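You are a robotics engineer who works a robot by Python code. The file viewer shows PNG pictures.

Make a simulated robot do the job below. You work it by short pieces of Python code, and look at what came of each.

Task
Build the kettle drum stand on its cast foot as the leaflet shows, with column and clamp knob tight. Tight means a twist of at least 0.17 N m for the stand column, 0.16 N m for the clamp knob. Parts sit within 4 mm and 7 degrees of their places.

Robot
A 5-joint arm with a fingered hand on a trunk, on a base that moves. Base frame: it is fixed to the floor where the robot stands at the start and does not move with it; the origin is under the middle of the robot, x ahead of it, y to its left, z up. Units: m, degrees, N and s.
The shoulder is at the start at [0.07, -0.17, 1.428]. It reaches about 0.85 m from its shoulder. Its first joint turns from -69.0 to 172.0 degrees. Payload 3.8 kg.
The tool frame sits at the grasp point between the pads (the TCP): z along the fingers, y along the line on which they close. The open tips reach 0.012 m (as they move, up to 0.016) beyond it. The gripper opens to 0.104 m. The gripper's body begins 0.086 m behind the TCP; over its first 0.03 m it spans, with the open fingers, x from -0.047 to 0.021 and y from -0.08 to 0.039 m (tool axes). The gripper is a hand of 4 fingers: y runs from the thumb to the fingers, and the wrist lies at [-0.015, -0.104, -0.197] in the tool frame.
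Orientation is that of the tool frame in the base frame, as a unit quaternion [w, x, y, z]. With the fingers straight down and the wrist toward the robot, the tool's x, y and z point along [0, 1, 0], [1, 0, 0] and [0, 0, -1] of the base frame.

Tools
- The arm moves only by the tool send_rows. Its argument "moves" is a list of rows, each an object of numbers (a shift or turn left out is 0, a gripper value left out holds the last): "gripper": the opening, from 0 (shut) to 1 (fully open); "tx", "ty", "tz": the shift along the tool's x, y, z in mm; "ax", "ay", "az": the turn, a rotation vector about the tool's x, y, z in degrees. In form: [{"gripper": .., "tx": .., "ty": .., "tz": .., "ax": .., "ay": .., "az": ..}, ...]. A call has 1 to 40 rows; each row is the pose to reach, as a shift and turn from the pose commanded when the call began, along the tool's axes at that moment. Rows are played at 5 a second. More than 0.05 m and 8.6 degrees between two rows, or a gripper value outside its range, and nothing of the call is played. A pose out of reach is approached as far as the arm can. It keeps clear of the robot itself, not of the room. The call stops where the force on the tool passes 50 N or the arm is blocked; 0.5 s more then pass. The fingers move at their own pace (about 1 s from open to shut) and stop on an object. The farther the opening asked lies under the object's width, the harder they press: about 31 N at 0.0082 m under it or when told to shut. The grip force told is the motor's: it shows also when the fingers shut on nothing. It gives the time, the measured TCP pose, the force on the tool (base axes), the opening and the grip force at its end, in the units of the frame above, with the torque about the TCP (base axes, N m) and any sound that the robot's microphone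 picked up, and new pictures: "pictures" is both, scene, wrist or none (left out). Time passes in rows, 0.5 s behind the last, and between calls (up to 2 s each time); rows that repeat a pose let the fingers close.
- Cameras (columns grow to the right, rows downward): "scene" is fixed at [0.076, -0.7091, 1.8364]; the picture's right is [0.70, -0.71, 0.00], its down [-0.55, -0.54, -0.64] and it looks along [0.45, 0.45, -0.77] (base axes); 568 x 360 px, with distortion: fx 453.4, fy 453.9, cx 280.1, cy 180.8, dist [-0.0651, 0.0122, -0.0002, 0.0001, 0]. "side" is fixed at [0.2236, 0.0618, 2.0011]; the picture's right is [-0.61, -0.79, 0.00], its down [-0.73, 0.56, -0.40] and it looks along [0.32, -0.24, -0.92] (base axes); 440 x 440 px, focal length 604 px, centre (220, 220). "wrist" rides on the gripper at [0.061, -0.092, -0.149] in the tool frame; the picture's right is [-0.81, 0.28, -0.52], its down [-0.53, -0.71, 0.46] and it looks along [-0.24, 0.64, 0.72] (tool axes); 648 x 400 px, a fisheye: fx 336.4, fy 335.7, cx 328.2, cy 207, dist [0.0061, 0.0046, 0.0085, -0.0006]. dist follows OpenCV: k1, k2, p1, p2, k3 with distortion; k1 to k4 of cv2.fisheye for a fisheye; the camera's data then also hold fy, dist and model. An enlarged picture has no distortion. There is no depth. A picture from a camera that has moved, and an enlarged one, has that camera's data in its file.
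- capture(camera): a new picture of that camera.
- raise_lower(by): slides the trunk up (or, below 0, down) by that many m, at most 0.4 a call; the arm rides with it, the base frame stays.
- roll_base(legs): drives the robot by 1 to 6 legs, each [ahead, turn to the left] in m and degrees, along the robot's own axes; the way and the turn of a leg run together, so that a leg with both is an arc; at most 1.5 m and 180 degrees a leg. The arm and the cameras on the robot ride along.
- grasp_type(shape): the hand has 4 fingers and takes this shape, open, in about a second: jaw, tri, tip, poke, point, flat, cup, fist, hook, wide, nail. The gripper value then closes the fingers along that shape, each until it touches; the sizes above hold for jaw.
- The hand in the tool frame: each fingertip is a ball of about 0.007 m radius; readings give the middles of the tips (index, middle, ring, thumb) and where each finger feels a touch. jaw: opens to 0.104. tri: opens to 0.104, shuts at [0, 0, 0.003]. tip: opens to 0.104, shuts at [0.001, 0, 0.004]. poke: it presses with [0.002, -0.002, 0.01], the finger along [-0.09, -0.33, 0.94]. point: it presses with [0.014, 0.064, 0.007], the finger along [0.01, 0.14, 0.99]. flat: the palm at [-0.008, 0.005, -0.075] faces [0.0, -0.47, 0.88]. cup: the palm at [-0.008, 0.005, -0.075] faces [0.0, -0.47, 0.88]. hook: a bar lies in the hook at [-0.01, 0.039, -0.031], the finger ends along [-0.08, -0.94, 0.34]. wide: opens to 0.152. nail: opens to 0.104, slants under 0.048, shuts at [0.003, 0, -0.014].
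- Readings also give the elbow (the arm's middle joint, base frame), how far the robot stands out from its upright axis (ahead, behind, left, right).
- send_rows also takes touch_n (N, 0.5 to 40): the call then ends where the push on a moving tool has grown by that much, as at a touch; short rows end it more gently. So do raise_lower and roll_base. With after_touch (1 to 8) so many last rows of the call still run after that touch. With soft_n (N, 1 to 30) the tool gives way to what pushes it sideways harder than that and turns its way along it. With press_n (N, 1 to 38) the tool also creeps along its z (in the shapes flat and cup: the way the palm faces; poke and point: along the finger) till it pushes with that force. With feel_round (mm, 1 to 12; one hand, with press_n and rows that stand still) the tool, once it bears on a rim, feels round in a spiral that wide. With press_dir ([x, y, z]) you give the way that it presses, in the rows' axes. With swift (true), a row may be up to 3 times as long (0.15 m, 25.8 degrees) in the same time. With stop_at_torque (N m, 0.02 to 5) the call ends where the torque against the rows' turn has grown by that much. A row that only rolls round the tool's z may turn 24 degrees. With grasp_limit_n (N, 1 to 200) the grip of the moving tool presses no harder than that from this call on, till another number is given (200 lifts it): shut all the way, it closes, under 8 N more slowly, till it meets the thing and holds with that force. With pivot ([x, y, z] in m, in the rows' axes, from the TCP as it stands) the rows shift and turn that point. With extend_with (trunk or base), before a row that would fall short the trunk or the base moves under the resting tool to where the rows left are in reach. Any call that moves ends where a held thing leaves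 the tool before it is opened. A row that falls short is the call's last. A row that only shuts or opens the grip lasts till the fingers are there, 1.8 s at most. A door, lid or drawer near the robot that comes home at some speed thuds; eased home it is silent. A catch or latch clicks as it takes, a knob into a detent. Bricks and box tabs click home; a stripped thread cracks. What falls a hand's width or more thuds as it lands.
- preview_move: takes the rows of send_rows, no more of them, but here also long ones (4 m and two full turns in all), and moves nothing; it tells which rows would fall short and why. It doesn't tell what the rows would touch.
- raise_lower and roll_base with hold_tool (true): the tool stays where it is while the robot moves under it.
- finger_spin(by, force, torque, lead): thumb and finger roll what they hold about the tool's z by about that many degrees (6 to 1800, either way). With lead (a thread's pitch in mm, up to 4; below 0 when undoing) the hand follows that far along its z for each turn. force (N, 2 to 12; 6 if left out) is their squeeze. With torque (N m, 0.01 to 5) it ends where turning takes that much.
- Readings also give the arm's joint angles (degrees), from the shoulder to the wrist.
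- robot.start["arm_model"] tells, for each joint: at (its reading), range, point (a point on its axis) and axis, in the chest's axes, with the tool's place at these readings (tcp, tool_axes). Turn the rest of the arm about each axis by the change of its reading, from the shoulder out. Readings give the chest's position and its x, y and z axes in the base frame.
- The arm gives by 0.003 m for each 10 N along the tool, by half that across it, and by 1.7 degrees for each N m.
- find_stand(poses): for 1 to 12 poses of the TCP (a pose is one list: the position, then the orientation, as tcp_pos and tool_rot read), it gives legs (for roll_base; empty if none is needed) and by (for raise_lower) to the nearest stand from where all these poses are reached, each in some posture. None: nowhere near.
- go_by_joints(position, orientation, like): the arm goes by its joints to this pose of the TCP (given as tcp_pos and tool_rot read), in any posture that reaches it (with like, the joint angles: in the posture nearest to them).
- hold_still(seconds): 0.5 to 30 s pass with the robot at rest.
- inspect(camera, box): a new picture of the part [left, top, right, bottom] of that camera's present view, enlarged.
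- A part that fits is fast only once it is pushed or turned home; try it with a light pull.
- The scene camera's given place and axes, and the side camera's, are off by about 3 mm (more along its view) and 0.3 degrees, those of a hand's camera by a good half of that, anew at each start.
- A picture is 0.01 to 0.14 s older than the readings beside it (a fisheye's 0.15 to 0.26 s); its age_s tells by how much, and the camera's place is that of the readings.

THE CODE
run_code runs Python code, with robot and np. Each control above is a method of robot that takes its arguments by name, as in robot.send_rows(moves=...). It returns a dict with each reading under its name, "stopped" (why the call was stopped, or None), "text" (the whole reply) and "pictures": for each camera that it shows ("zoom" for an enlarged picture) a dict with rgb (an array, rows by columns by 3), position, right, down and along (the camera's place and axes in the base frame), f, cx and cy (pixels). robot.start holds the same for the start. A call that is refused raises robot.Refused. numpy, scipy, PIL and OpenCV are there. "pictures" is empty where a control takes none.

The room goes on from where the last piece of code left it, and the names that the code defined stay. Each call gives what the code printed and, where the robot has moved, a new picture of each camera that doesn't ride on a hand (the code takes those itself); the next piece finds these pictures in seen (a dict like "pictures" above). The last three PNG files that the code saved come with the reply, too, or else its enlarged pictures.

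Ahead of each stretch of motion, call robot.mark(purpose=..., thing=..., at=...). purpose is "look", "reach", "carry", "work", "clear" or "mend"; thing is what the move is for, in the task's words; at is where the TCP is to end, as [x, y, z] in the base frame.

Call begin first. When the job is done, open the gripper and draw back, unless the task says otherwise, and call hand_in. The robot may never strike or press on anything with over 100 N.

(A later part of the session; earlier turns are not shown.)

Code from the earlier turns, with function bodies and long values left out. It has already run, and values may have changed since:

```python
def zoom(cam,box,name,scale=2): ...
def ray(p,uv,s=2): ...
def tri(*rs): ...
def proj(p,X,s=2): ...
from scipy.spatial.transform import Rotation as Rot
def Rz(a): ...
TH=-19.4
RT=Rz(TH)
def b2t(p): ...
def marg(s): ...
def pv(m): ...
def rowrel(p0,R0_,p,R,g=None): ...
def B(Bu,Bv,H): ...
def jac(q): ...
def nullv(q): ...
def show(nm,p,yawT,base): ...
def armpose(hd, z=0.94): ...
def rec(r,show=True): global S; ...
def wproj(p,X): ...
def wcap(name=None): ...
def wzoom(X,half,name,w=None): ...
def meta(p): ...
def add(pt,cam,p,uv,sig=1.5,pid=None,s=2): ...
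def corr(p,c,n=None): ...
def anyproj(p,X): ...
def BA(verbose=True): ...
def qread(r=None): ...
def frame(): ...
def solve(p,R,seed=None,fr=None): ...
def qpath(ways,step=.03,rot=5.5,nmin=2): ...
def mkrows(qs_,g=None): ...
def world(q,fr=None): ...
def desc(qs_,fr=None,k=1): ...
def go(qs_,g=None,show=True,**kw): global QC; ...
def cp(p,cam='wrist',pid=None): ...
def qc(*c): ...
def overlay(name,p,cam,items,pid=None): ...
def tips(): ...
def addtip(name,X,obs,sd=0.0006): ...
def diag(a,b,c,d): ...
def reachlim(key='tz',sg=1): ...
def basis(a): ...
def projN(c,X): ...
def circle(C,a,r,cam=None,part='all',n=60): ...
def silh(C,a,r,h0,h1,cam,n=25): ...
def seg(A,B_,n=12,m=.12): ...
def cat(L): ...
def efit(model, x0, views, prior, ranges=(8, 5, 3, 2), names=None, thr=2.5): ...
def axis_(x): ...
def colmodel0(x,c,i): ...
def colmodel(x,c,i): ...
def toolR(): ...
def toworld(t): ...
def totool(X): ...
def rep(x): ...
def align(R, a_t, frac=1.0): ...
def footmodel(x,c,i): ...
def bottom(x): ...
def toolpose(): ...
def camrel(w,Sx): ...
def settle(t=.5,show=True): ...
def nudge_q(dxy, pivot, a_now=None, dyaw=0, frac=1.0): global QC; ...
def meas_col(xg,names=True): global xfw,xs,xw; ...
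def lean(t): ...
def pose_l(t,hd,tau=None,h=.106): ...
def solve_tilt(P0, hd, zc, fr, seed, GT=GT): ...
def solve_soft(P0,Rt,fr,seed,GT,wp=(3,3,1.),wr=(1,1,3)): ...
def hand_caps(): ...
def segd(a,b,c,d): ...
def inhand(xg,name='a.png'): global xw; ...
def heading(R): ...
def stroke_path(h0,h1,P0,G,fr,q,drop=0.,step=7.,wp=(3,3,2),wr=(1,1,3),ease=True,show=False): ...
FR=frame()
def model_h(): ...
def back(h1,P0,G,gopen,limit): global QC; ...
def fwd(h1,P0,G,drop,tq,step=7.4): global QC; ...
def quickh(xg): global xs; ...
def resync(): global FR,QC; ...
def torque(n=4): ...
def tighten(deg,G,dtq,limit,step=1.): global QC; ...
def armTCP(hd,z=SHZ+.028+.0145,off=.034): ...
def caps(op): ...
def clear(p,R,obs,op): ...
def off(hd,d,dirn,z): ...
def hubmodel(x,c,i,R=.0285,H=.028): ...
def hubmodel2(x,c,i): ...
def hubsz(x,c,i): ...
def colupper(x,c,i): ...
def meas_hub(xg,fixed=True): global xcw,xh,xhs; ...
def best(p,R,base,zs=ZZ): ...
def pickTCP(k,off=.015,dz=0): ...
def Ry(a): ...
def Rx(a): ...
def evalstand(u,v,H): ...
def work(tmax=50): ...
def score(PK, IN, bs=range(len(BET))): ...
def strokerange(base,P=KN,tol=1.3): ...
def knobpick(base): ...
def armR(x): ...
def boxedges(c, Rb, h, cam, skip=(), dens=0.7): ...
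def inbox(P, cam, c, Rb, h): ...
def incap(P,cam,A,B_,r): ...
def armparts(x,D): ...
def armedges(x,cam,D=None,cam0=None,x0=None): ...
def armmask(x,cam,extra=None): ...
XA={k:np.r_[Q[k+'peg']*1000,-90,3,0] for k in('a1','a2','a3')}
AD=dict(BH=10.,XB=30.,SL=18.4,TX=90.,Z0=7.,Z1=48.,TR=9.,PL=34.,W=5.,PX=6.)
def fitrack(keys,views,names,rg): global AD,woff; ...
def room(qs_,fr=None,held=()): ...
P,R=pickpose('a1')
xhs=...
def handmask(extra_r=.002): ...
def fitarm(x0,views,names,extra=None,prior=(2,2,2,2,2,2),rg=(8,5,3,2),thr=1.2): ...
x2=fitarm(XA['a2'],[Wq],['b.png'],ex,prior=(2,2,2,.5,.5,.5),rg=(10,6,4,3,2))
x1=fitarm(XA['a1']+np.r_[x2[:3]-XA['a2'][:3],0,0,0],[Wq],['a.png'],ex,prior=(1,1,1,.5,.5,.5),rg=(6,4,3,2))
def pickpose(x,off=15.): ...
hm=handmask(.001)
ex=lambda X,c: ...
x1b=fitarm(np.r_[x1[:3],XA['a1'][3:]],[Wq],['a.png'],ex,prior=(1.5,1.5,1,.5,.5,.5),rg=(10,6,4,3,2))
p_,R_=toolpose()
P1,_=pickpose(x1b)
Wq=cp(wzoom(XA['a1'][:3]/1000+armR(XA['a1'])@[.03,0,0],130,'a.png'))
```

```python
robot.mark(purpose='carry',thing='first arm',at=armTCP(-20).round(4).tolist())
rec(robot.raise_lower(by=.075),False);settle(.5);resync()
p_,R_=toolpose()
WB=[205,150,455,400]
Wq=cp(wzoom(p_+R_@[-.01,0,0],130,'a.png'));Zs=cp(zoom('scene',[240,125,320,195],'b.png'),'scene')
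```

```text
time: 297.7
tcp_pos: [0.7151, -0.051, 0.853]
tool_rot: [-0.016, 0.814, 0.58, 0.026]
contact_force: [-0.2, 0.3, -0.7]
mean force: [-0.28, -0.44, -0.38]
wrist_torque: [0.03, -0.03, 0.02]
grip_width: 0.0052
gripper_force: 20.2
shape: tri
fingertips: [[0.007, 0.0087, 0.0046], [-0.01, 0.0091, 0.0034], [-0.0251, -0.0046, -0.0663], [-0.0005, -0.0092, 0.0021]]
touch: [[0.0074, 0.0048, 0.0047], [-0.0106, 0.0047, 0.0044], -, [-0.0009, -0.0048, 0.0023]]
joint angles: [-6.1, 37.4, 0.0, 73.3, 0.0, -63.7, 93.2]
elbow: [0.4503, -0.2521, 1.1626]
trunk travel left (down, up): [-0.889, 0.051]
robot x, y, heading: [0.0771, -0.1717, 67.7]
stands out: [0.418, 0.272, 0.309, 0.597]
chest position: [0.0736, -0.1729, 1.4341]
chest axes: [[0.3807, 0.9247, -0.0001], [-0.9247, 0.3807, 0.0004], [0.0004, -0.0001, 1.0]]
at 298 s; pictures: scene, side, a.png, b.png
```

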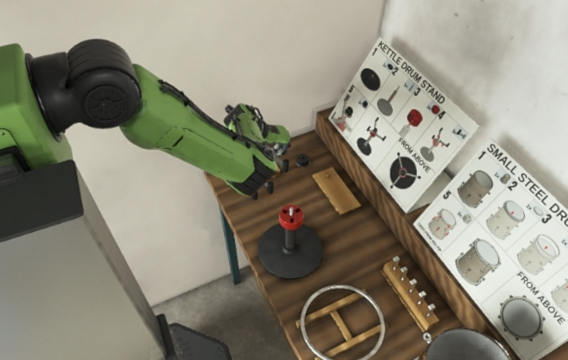

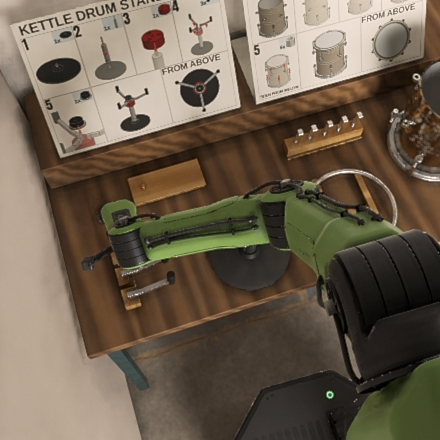

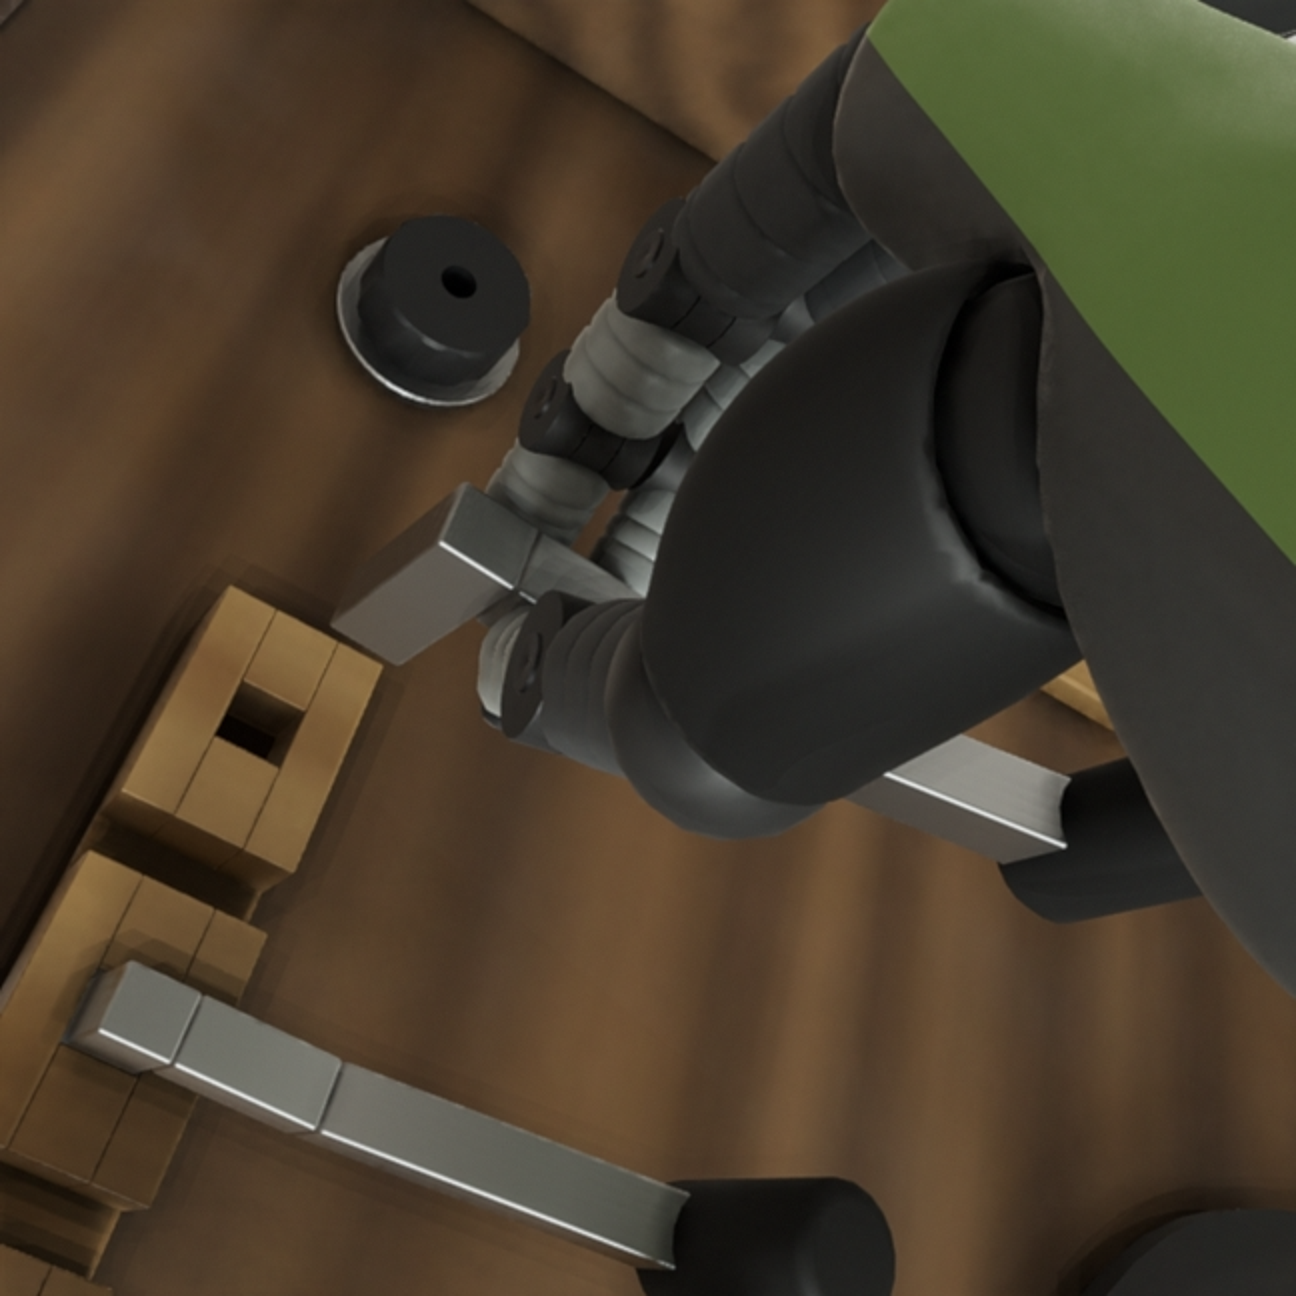

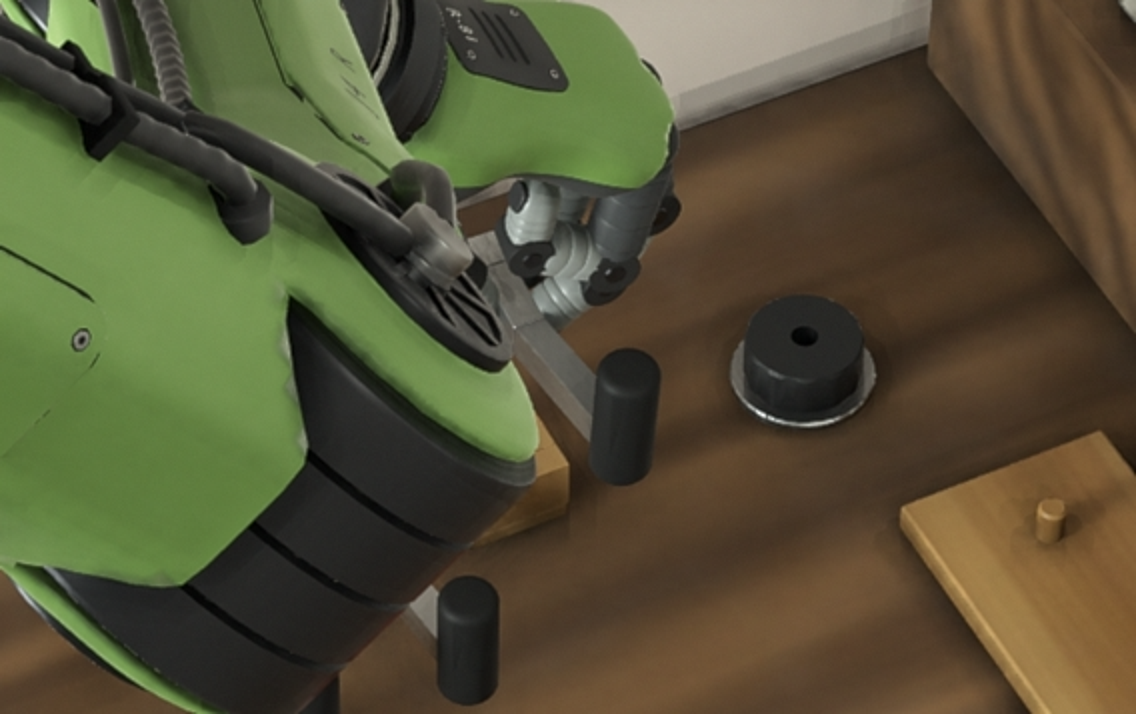

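```python
import cv2
HCAM=dict(f=Wq['f'],cx=Wq['cx'],cy=Wq['cy'],position=R_.T@(Wq['position']-p_),right=R_.T@Wq['right'],down=R_.T@Wq['down'],along=R_.T@Wq['along'])
POLY1=np.array([(865,15),(900,-400),(2500,-400),(2500,1800),(1296,1008),(1195,900),(1125,760),(1070,672),(960,738),(850,806),(790,836),(730,848),(660,828),(615,785),(545,758),(490,735),(470,700),(473,640),(500,605),(550,582),(635,592),(655,520),(690,440),(760,350),(900,260),(830,170)],np.float32)/2
POLY2=np.array([(865,15),(690,190),(640,215),(610,285),(545,355),(510,440),(482,482),(545,525),(600,560),(650,590),(900,260)],np.float32)/2
def inpoly(P,poly): return np.array([cv2.pointPolygonTest(poly,(float(a),float(b)),False)>=0 for a,b in P])
def gripmask(p_,R_,fingers=False):
    def f(X,cam):
        if np.linalg.norm(cam['position']-p_)>.3: return np.ones(len(X),bool)
        u=projN(HCAM,(X-p_)@R_);m=inpoly(u,POLY1)
        if fingers: m|=inpoly(u,POLY2)
        return ~m
    return f
def R2x(Ra):
    e=Rot.from_matrix(Ra).as_euler('ZYX',degrees=True);return np.array([e[0]-TH,e[1],e[2]])
FLIP=np.diag([-1.,1,-1])
def armguess(p_,R_,H=None):
    t,Rr=H or (np.array([.0135,-.0003,-.0012]),FLIP)
    return np.r_[(p_+R_@t)*1000,R2x(R_@Rr)]
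def inhand(x,p_,R_): return R_.T@(x[:3]/1000-p_),R_.T@armR(x)
xg=armguess(p_,R_);gm=gripmask(p_,R_)
AD['PL']=33.
for it in range(2):
    MK=[armmask(xg,Wq,gm)];x00=xg.copy()
    def mdl(x,c,i):
        X,T=armedges(x[:6],c,dict(AD,PL=x[6]),x0=x00);return X[MK[i]],T[MK[i]]
    x=efit(mdl,np.r_[xg,AD['PL']],[Wq],np.array([1.5,1.5,1.5,2,2,2,3]),ranges=(10,6,4,3,2) if it==0 else (4,3,2),names=['a.png'],thr=1.)
    xg=x[:6];AD['PL']=x[6]
HA=inhand(xg,p_,R_);print(HA[0]*1000,np.degrees(Rot.from_matrix(HA[1]@FLIP).as_rotvec()))
```

```text
fit [720.63 -41.31 853.1  -91.61   3.34  -0.32  37.24] sd [0.14 0.11 0.26 0.07 0.13 0.24 0.38] inliers 139 of 146
fit [720.72 -41.38 852.92 -91.63   3.31  -0.29  37.36] sd [0.14 0.11 0.26 0.07 0.13 0.22 0.37] inliers 142 of 148
[11.5481  2.1492  1.0713] [ 0.2572 -0.0954  1.9327]
at 298 s; pictures: a.png
```

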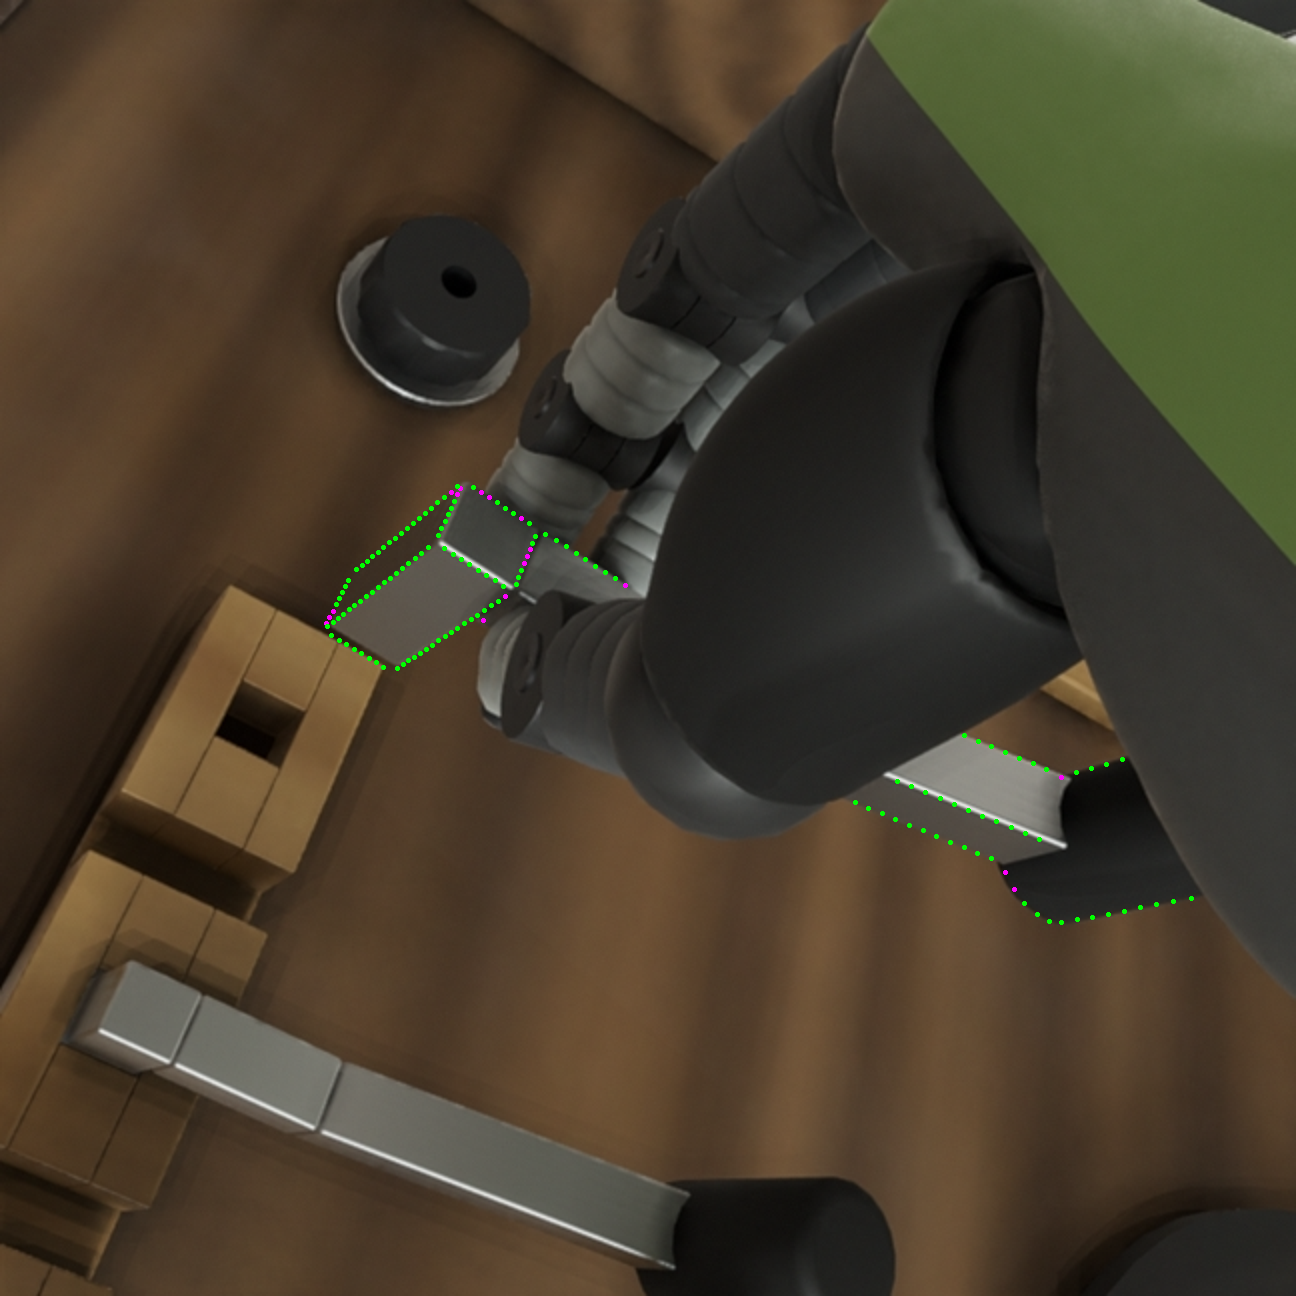

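```python
Wn=cp(wzoom(p_+R_@[.008,0,.012],55,'b.png'))
AD['PL']=34.5
x00=xg.copy();views=[Wq,Wn]
ex=lambda X,c:gm(X,c)&(X[:,2]>xg[2]/1000-.030)
xg=fitarm(xg,views,['a.png','b.png'],ex,prior=(3,3,3,2,2,2),rg=(4,3,2),thr=1.)
HA=inhand(xg,p_,R_);print(HA[0]*1000,np.degrees(Rot.from_matrix(HA[1]@FLIP).as_rotvec()))
Ra=armR(xg)
for uv,sx in(((333,624),-6),((398,664),6)):
    x_,e=tri(ray(Wq,uv),(xg[:3]/1000+Ra@np.array([sx,-5,0])/1000,Ra[:,2]));print(Ra.T@(x_*1000-xg[:3]),e)
print([proj(Wn,p_+R_@np.array(t)).round() for t in S['fingertips']])
```

```text
fit [721.06 -41.62 852.53 -91.72   3.36   0.01] sd [0.08 0.07 0.16 0.04 0.07 0.14] inliers 172 of 196
[11.4132  2.546   1.4534] [-0.044  -0.0544  2.0214]
[ -5.8615  -5.0609 -34.5472] [0.15, 0.15]
[  5.8832  -4.9338 -35.276 ] [0.13, 0.13]
[array([774., 471.]), array([1056.,  619.]), array([2289.,  531.]), array([812., 833.])]
at 298 s; pictures: a.png, b.png
```

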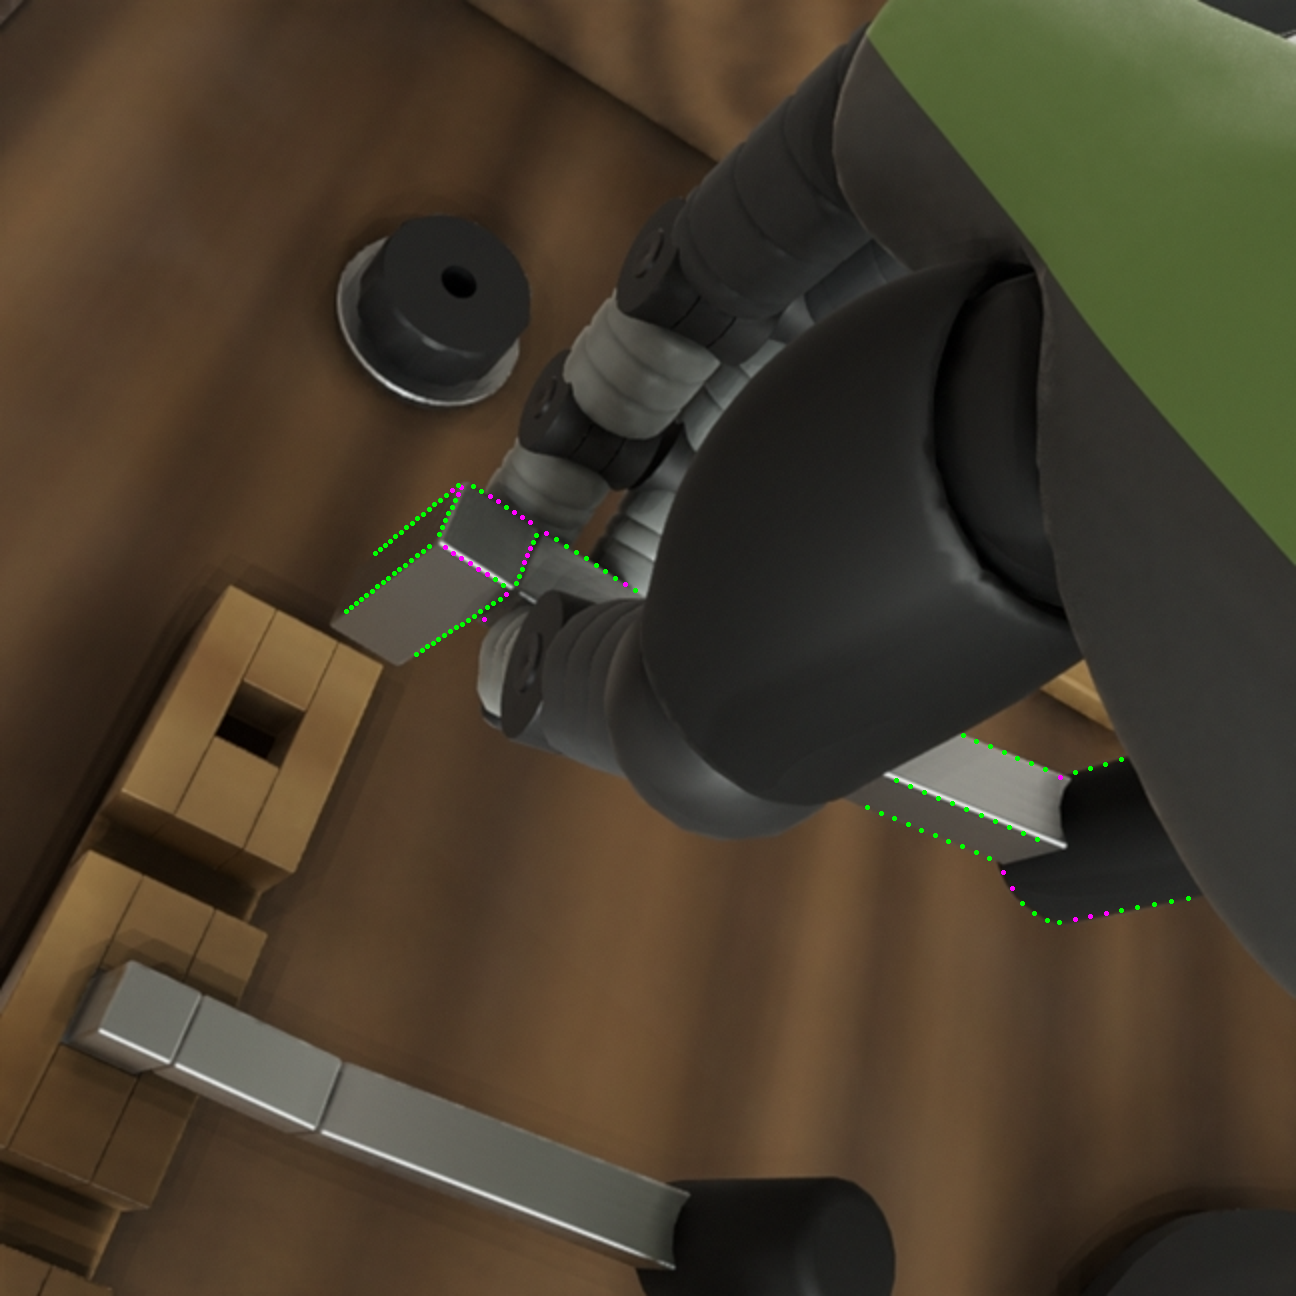

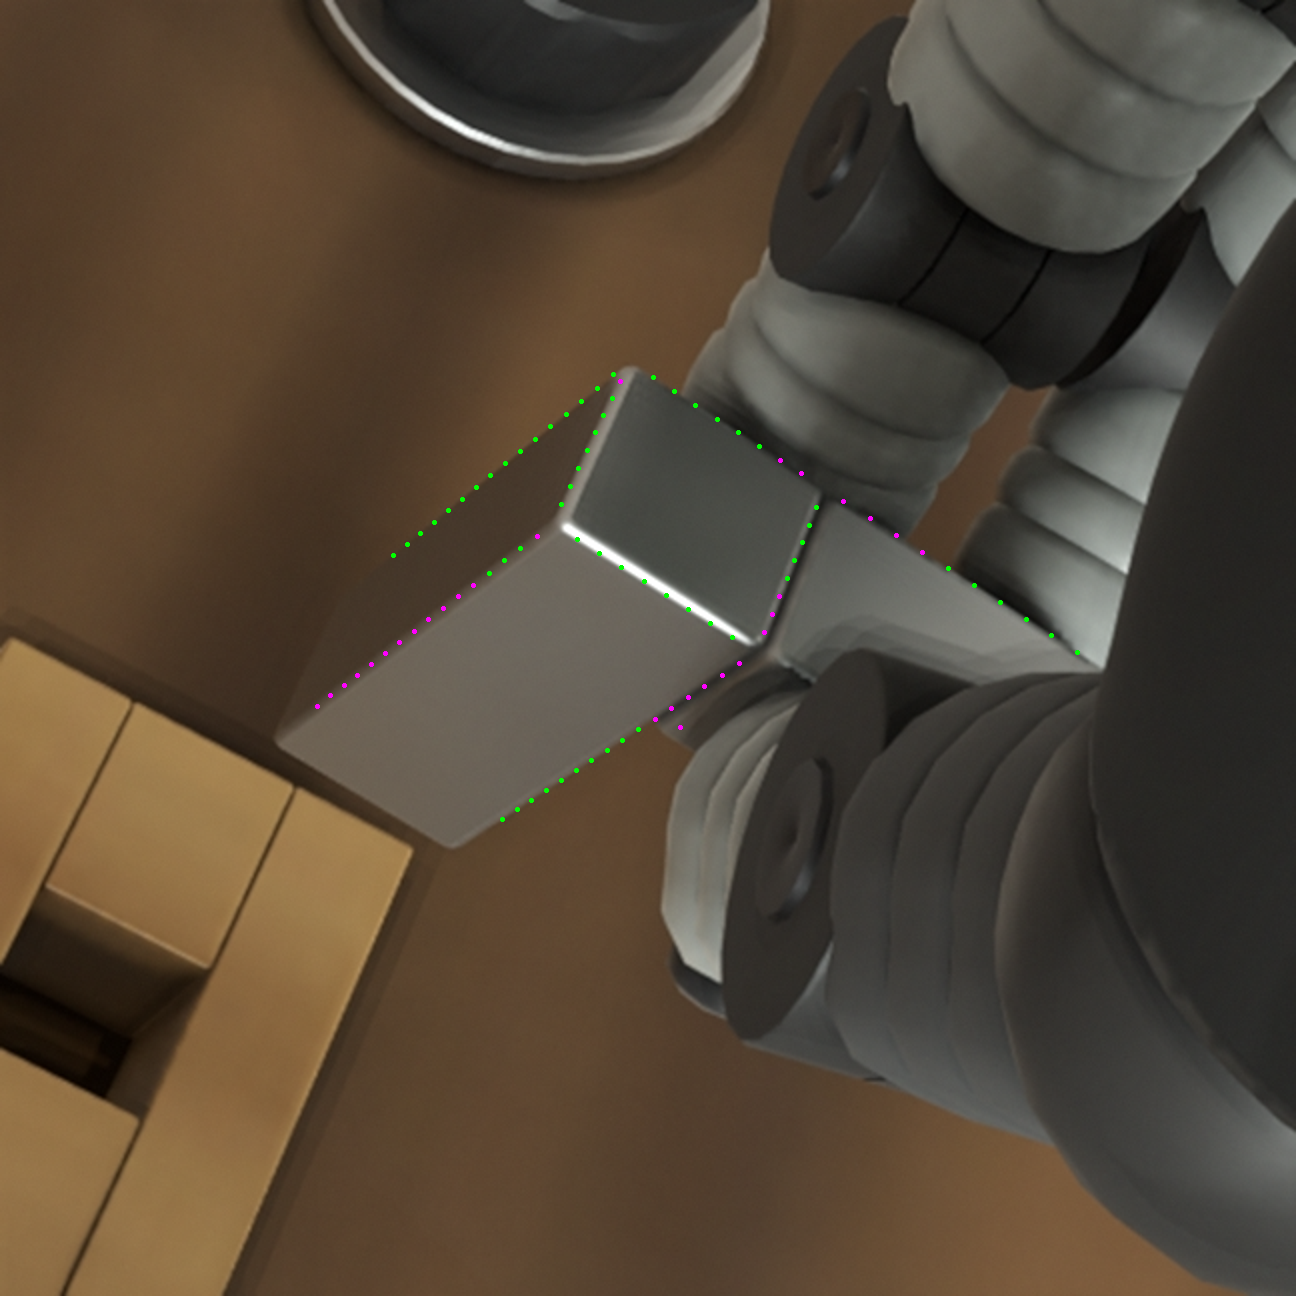

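```python
AD['PL']=34.7
def fixdepth(HA):
    t,Rr=HA;c=HCAM['position'];d=(t-c)/np.linalg.norm(t-c)
    yc=(t+Rr@np.array([.013,0,-.005]))[1];return t-d*yc/d[1],Rr
HA=fixdepth(HA);print(HA[0]*1000)
def seatpose(dirn,HA,hub=None,up=.015):
    hub=xhs if hub is None else hub
    Ra=Rz(TH+dirn);C=hub[:3]/1000+Ra@np.array([.0191,0,up]);R=Ra@HA[1].T
    return C-R@HA[0],R
def heldpts(HA): return [(HA[0]+HA[1]@np.array(a)/1000,r) for a,r in(((0,0,-29),.007),((90,0,15),.01),((90,0,41),.01))]
def basefr(H): 
    o,h=FR;c=np.array(S['robot x, y, heading'][:2]+[0]);return o,H+TH
Ps,Rs=seatpose(xhs[5]-120,HA);print(b2t(Ps),heading(Rs))
for H in(59,61,63,65):
    s=best(Ps,Rs,(FR[0][0],FR[0][1],H+TH));print(H,s,marg(s))
print(FR,S['chest position'])
q_,dz=solve(Ps,Rs,seed=[-28,41,128,-95,100],fr=basefr(62));print(q_,dz)
path=qpath([q_]);desc(path,k=2);room(path,held=heldpts(HA))
```

```text
[12.5037  0.4548 -1.9836]
[ 0.1044 -0.414   0.9299] -18.10366445829097
59 [-28.9098  42.7281 130.0319 -99.7169  98.9988   1.3712] 13.96813541338443
61 [-31.8758  43.6767 127.9546 -96.6586 102.8267   1.3862] 16.04540755047998
63 [-34.5778  44.4827 125.9858 -93.9119 106.4481   1.3996] 18.014244215438936
65 [-37.0681  45.1548 124.1111 -91.415  109.8882   1.4118] 19.88890715039952
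(array([ 0.0754, -0.1724,  1.4347]), np.float64(67.62298142357764)) [0.0736, -0.1729, 1.4341]
[-33.2504  44.0717 126.9509 -95.2642 104.651 ] -0.04160743495285518
[-10  38  81 -68  95] tbl [ 0.1745 -0.1322  0.8686] tilt 3.1 hd 1
[-16  40  94 -76  98] tbl [ 0.144  -0.1487  0.8937] tilt 2.5 hd 3
[-24  42 108 -84 101] tbl [ 0.1042 -0.1726  0.924 ] tilt 1.7 hd 4
[-30  43 120 -91 103] tbl [ 0.0672 -0.1981  0.9526] tilt 0.8 hd 6
[-33  44 127 -95 105] tbl [ 0.0442 -0.2159  0.9715] tilt 0.1 hd 7
max v -0.048  max u 0.244  min z 0.826
at 298 s; pictures: none, as the robot has not moved
```

```python
q_,dz=solve(Ps,Rs,seed=q_,fr=basefr(59.3));print(q_,dz)
path=qpath([q_]);room(path,held=heldpts(HA))
robot.mark(purpose='carry',thing='first arm',at=Ps.round(4).tolist())
go(path,show=False)
rec(robot.roll_base(legs=[[0,round(59.3+TH-FR[1],1)]]),False);settle(.5);resync()
p_,R_=toolpose()
Wq=cp(wzoom(p_+R_@[.01,0,.04],130,'a.png'));Zs=cp(zoom('side',[215,160,315,260],'b.png'),'side');Ze=cp(zoom('scene',[240,165,360,245],'c.png'),'scene')
```

```text
[-29.3718  42.8575 129.7072 -99.2481  99.5814] -0.06112551621251071
max v -0.045  max u 0.244  min z 0.826
time: 303.0
tcp_pos: [0.5338, -0.3011, 0.9918]
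tool_rot: [0.0, 0.9, 0.437, -0.002]
contact_force: [0.0, 0.8, 0.1]
mean force: [-0.04, -0.22, -0.2]
wrist_torque: [0.01, 0.01, -0.03]
grip_width: 0.005
gripper_force: 20.5
shape: tri
fingertips: [[0.0092, 0.0078, 0.0034], [-0.01, 0.0091, 0.0034], [-0.0251, -0.0046, -0.0663], [-0.0005, -0.0092, 0.0021]]
touch: [[0.009, 0.0051, 0.003], [-0.0101, 0.0049, 0.0038], -, [-0.0011, -0.0066, 0.0034]]
joint angles: [-29.0, 42.6, 0.0, 129.6, 0.0, -99.7, 99.3]
elbow: [0.3092, -0.4992, 1.2017]
trunk travel left (down, up): [-0.887, 0.053]
robot x, y, heading: [0.0744, -0.1726, 39.2]
stands out: [0.33, 0.272, 0.309, 0.478]
chest position: [0.0748, -0.1743, 1.4346]
chest axes: [[0.7725, 0.635, 0.0], [-0.635, 0.7725, 0.0003], [0.0002, -0.0003, 1.0]]
at 303 s; pictures: scene, side, a.png, b.png, c.png
```

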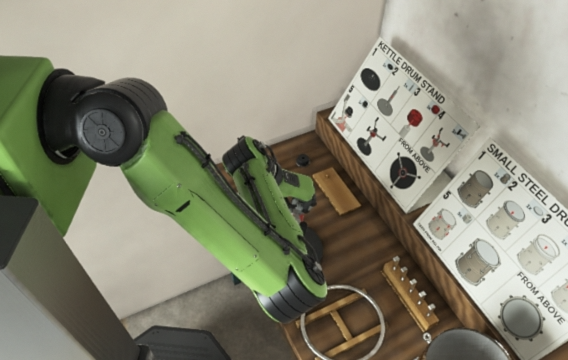

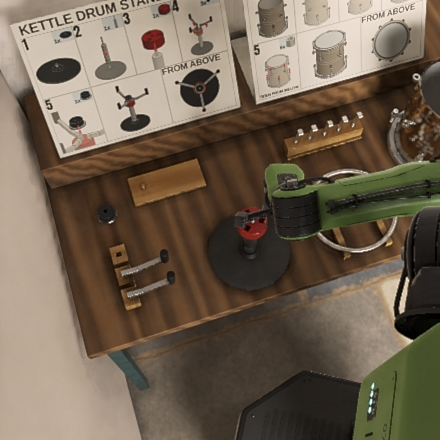

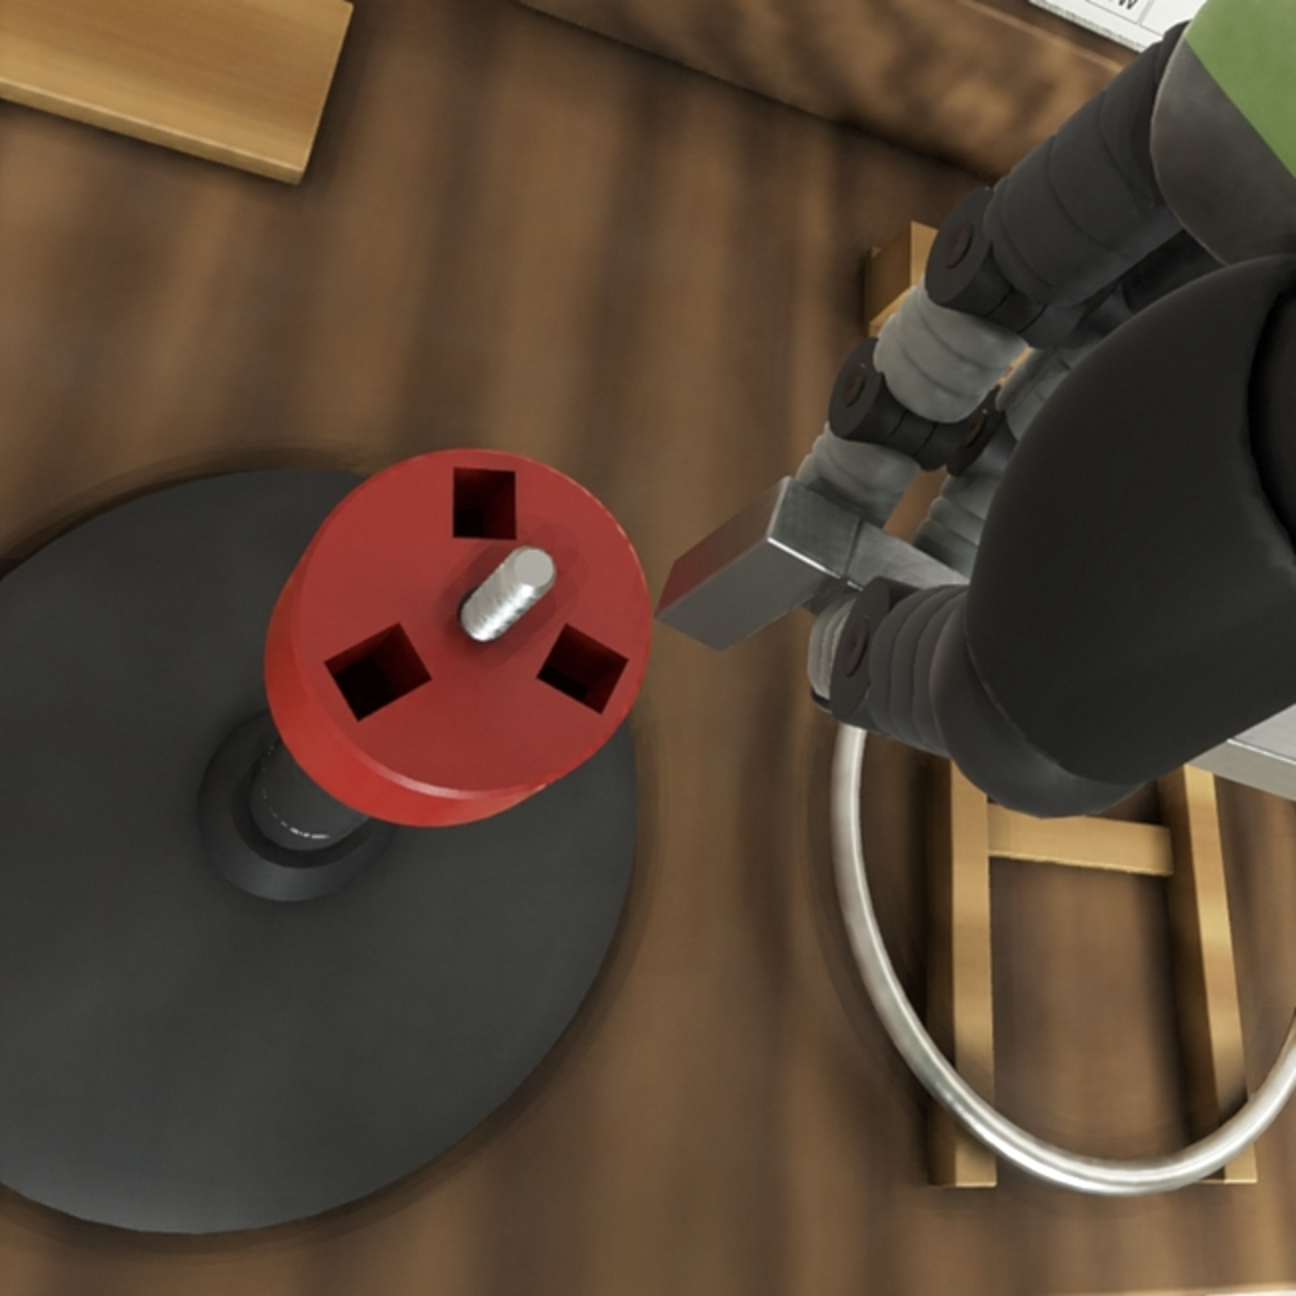

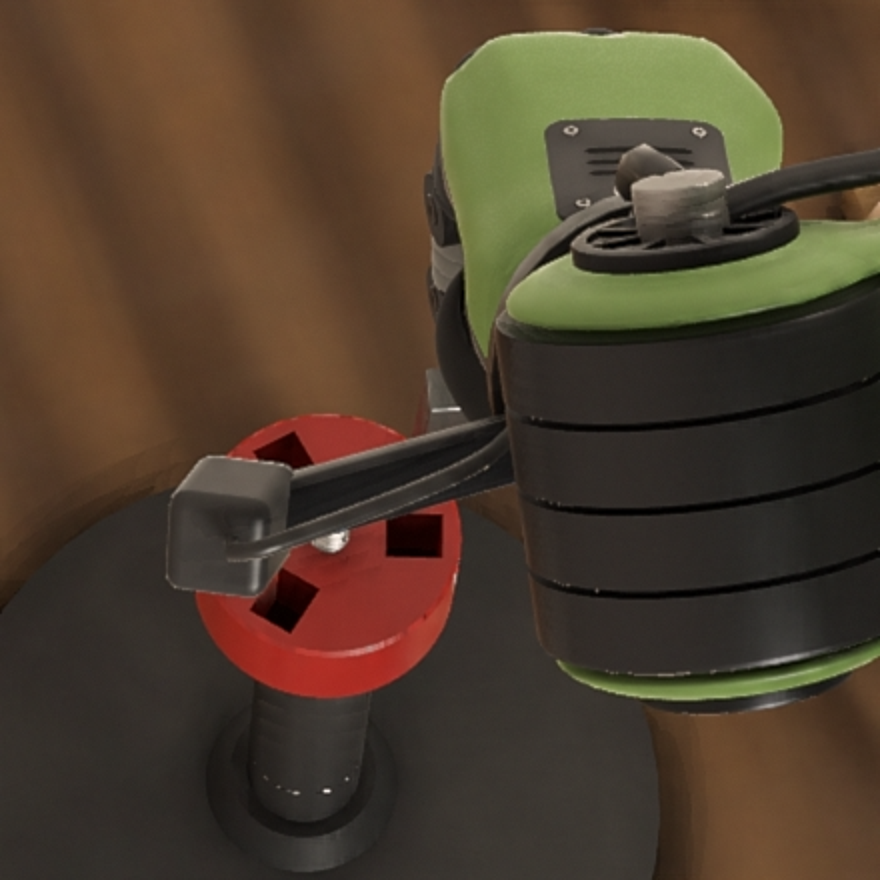

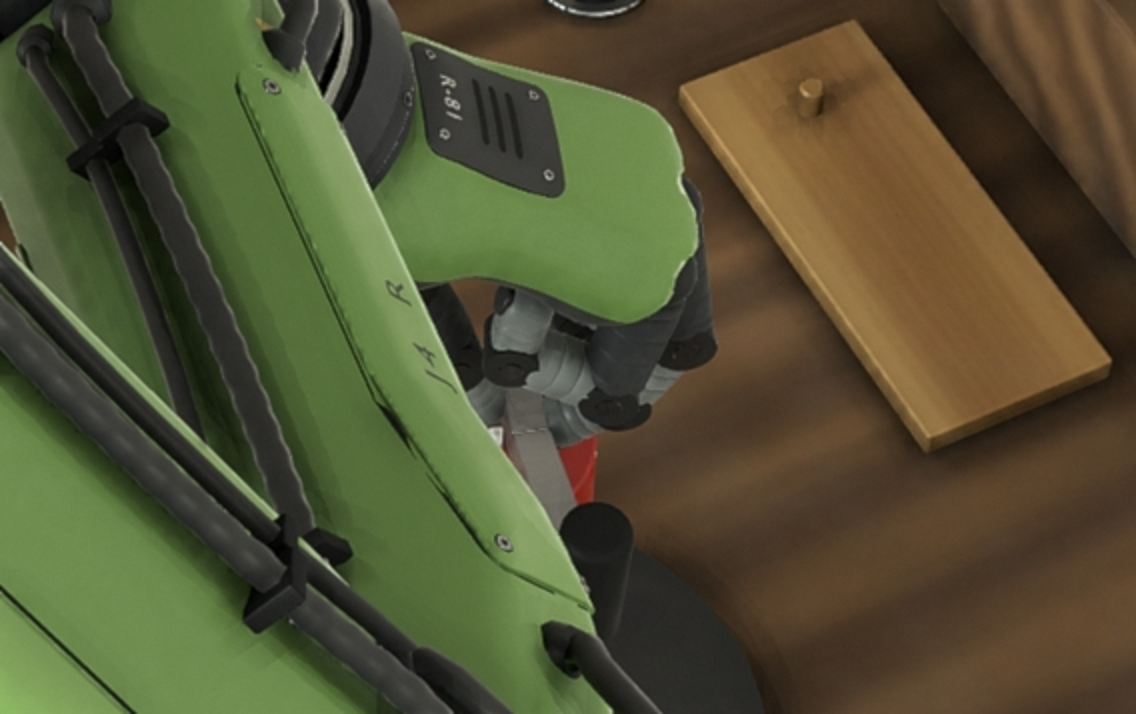

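```python
def polymask(cam,poly):
    poly=np.array(poly,np.float32)/2
    return lambda X:inpoly(projN(cam,X),poly)
def meas_arm(HA,Ws,fixed=(),names=('a.png','b.png','c.png'),xhub=None,occ=(),rg=(8,5,3,2),zmin=0):
    # Ws: wrist zooms; fixed: (picture, visible polygon)
    p_,R_=toolpose();xhub=xhs if xhub is None else xhub;gm=gripmask(p_,R_);gf=gripmask(p_,R_,True);xg=armguess(p_,R_,HA)
    def hm(c):
        X,_=hubmodel2(xhub,c,0);ok=gf(X,c);ok[:24]=False
        for xa in [xg]+list(occ):
            P_=armparts(xa,AD)
            for cc,R,h in P_[:3]: ok&=~inbox(X,c,cc,R,h+.0015)
            ok&=~incap(X,c,P_[3][0],P_[3][1],.011)
        return ok&~incap(X,c,xhub[:3]/1000,xhub[:3]/1000+[0,0,.026],.005)
    HM=[hm(c) for c in Ws]
    def mdl(x,c,i):
        X,T=hubmodel2(x,c,i);return X[HM[i]],T[HM[i]]
    xw=efit(mdl,xhub,Ws,np.array([2,2,1,.2,.2,3]),ranges=(10,6,4,3,2),names=['h.png'])
    off=(xhub[:3]-xw[:3])/1000;print('wrist offset',off*1000,'socket heading',xw[5])
    V=[dict(c,position=c['position']+off) for c in Ws];p2=p_+off;gm=gripmask(p2,R_);xg=armguess(p2,R_,HA)
    views=V+[f[0] for f in fixed]
    for it in range(2):
        x0=xg.copy();MK=[armmask(x0,v,lambda X,c:gm(X,c)&(X[:,2]>zmin)) for v in V]+[armmask(x0,f[0],lambda X,c,f=f:polymask(f[0],f[1])(X)&(X[:,2]>zmin)) for f in fixed]
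        def mdl(x,c,i):
            X,T=armedges(x,c,x0=x0);return X[MK[i]],T[MK[i]]
        xg=efit(mdl,x0,views,np.array([1.5,1.5,1.5,2,2,2]),ranges=rg if it==0 else (3,2),names=list(names),thr=1.)
    H2=inhand(xg,p2,R_);print('in hand',H2[0]*1000,np.degrees(Rot.from_matrix(H2[1]@FLIP).as_rotvec()))
    return xg,H2,p2,R_,xw
def pegerr(x,dirn):
    Ra=Rz(TH+dirn);S_=xhs[:3]+Ra@np.array([19.1,0,0]);b=x[:3]+armR(x)@np.array([0,0,-AD['PL']])
    print('peg end - socket (radial, tangential, up) mm',Ra.T@(b-S_),'yaw %.2f droop %.2f roll %.2f'%((x[3]-dirn+180)%360-180,x[4],x[5]));return b/1000,S_/1000
Ww=cp(wzoom(p_+R_@[-.015,0,.01],130,'a.png'))
pe=[(505,395),(548,395),(600,470),(660,500),(660,645),(598,645),(598,590),(505,440)];ps=[(405,362),(440,362),(462,412),(462,420),(405,432)]
xa,HA2,p2,R_,xw=meas_arm(HA,[Wq,Ww],[(Zs,ps),(Ze,pe)],names=('a.png','x.png','b.png','c.png'));pegerr(xa,xhs[5]-120)
```

```text
fit [ 557.86 -273.48  915.87    0.38   -0.19    9.79] sd [0.03 0.04 0.12 0.09 0.09 0.07] inliers 251 of 251
wrist offset [-0.7281  1.6945  1.0056] socket heading 9.792312679000583
fit [ 543.01 -290.62  992.31 -107.91    1.6    -0.83] sd [0.04 0.07 0.12 0.06 0.07 0.09] inliers 218 of 274
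fit [ 542.99 -290.57  992.38 -107.88    1.59   -0.79] sd [0.04 0.07 0.12 0.06 0.07 0.09] inliers 217 of 270
in hand [12.1035 -0.1009 -1.0782] [ 0.7241  1.8451 -0.9295]
peg end - socket (radial, tangential, up) mm [ 3.4523  0.5355 40.8254] yaw 2.24 droop 1.59 roll -0.79
at 303 s; pictures: x.png, b.png, c.png
```

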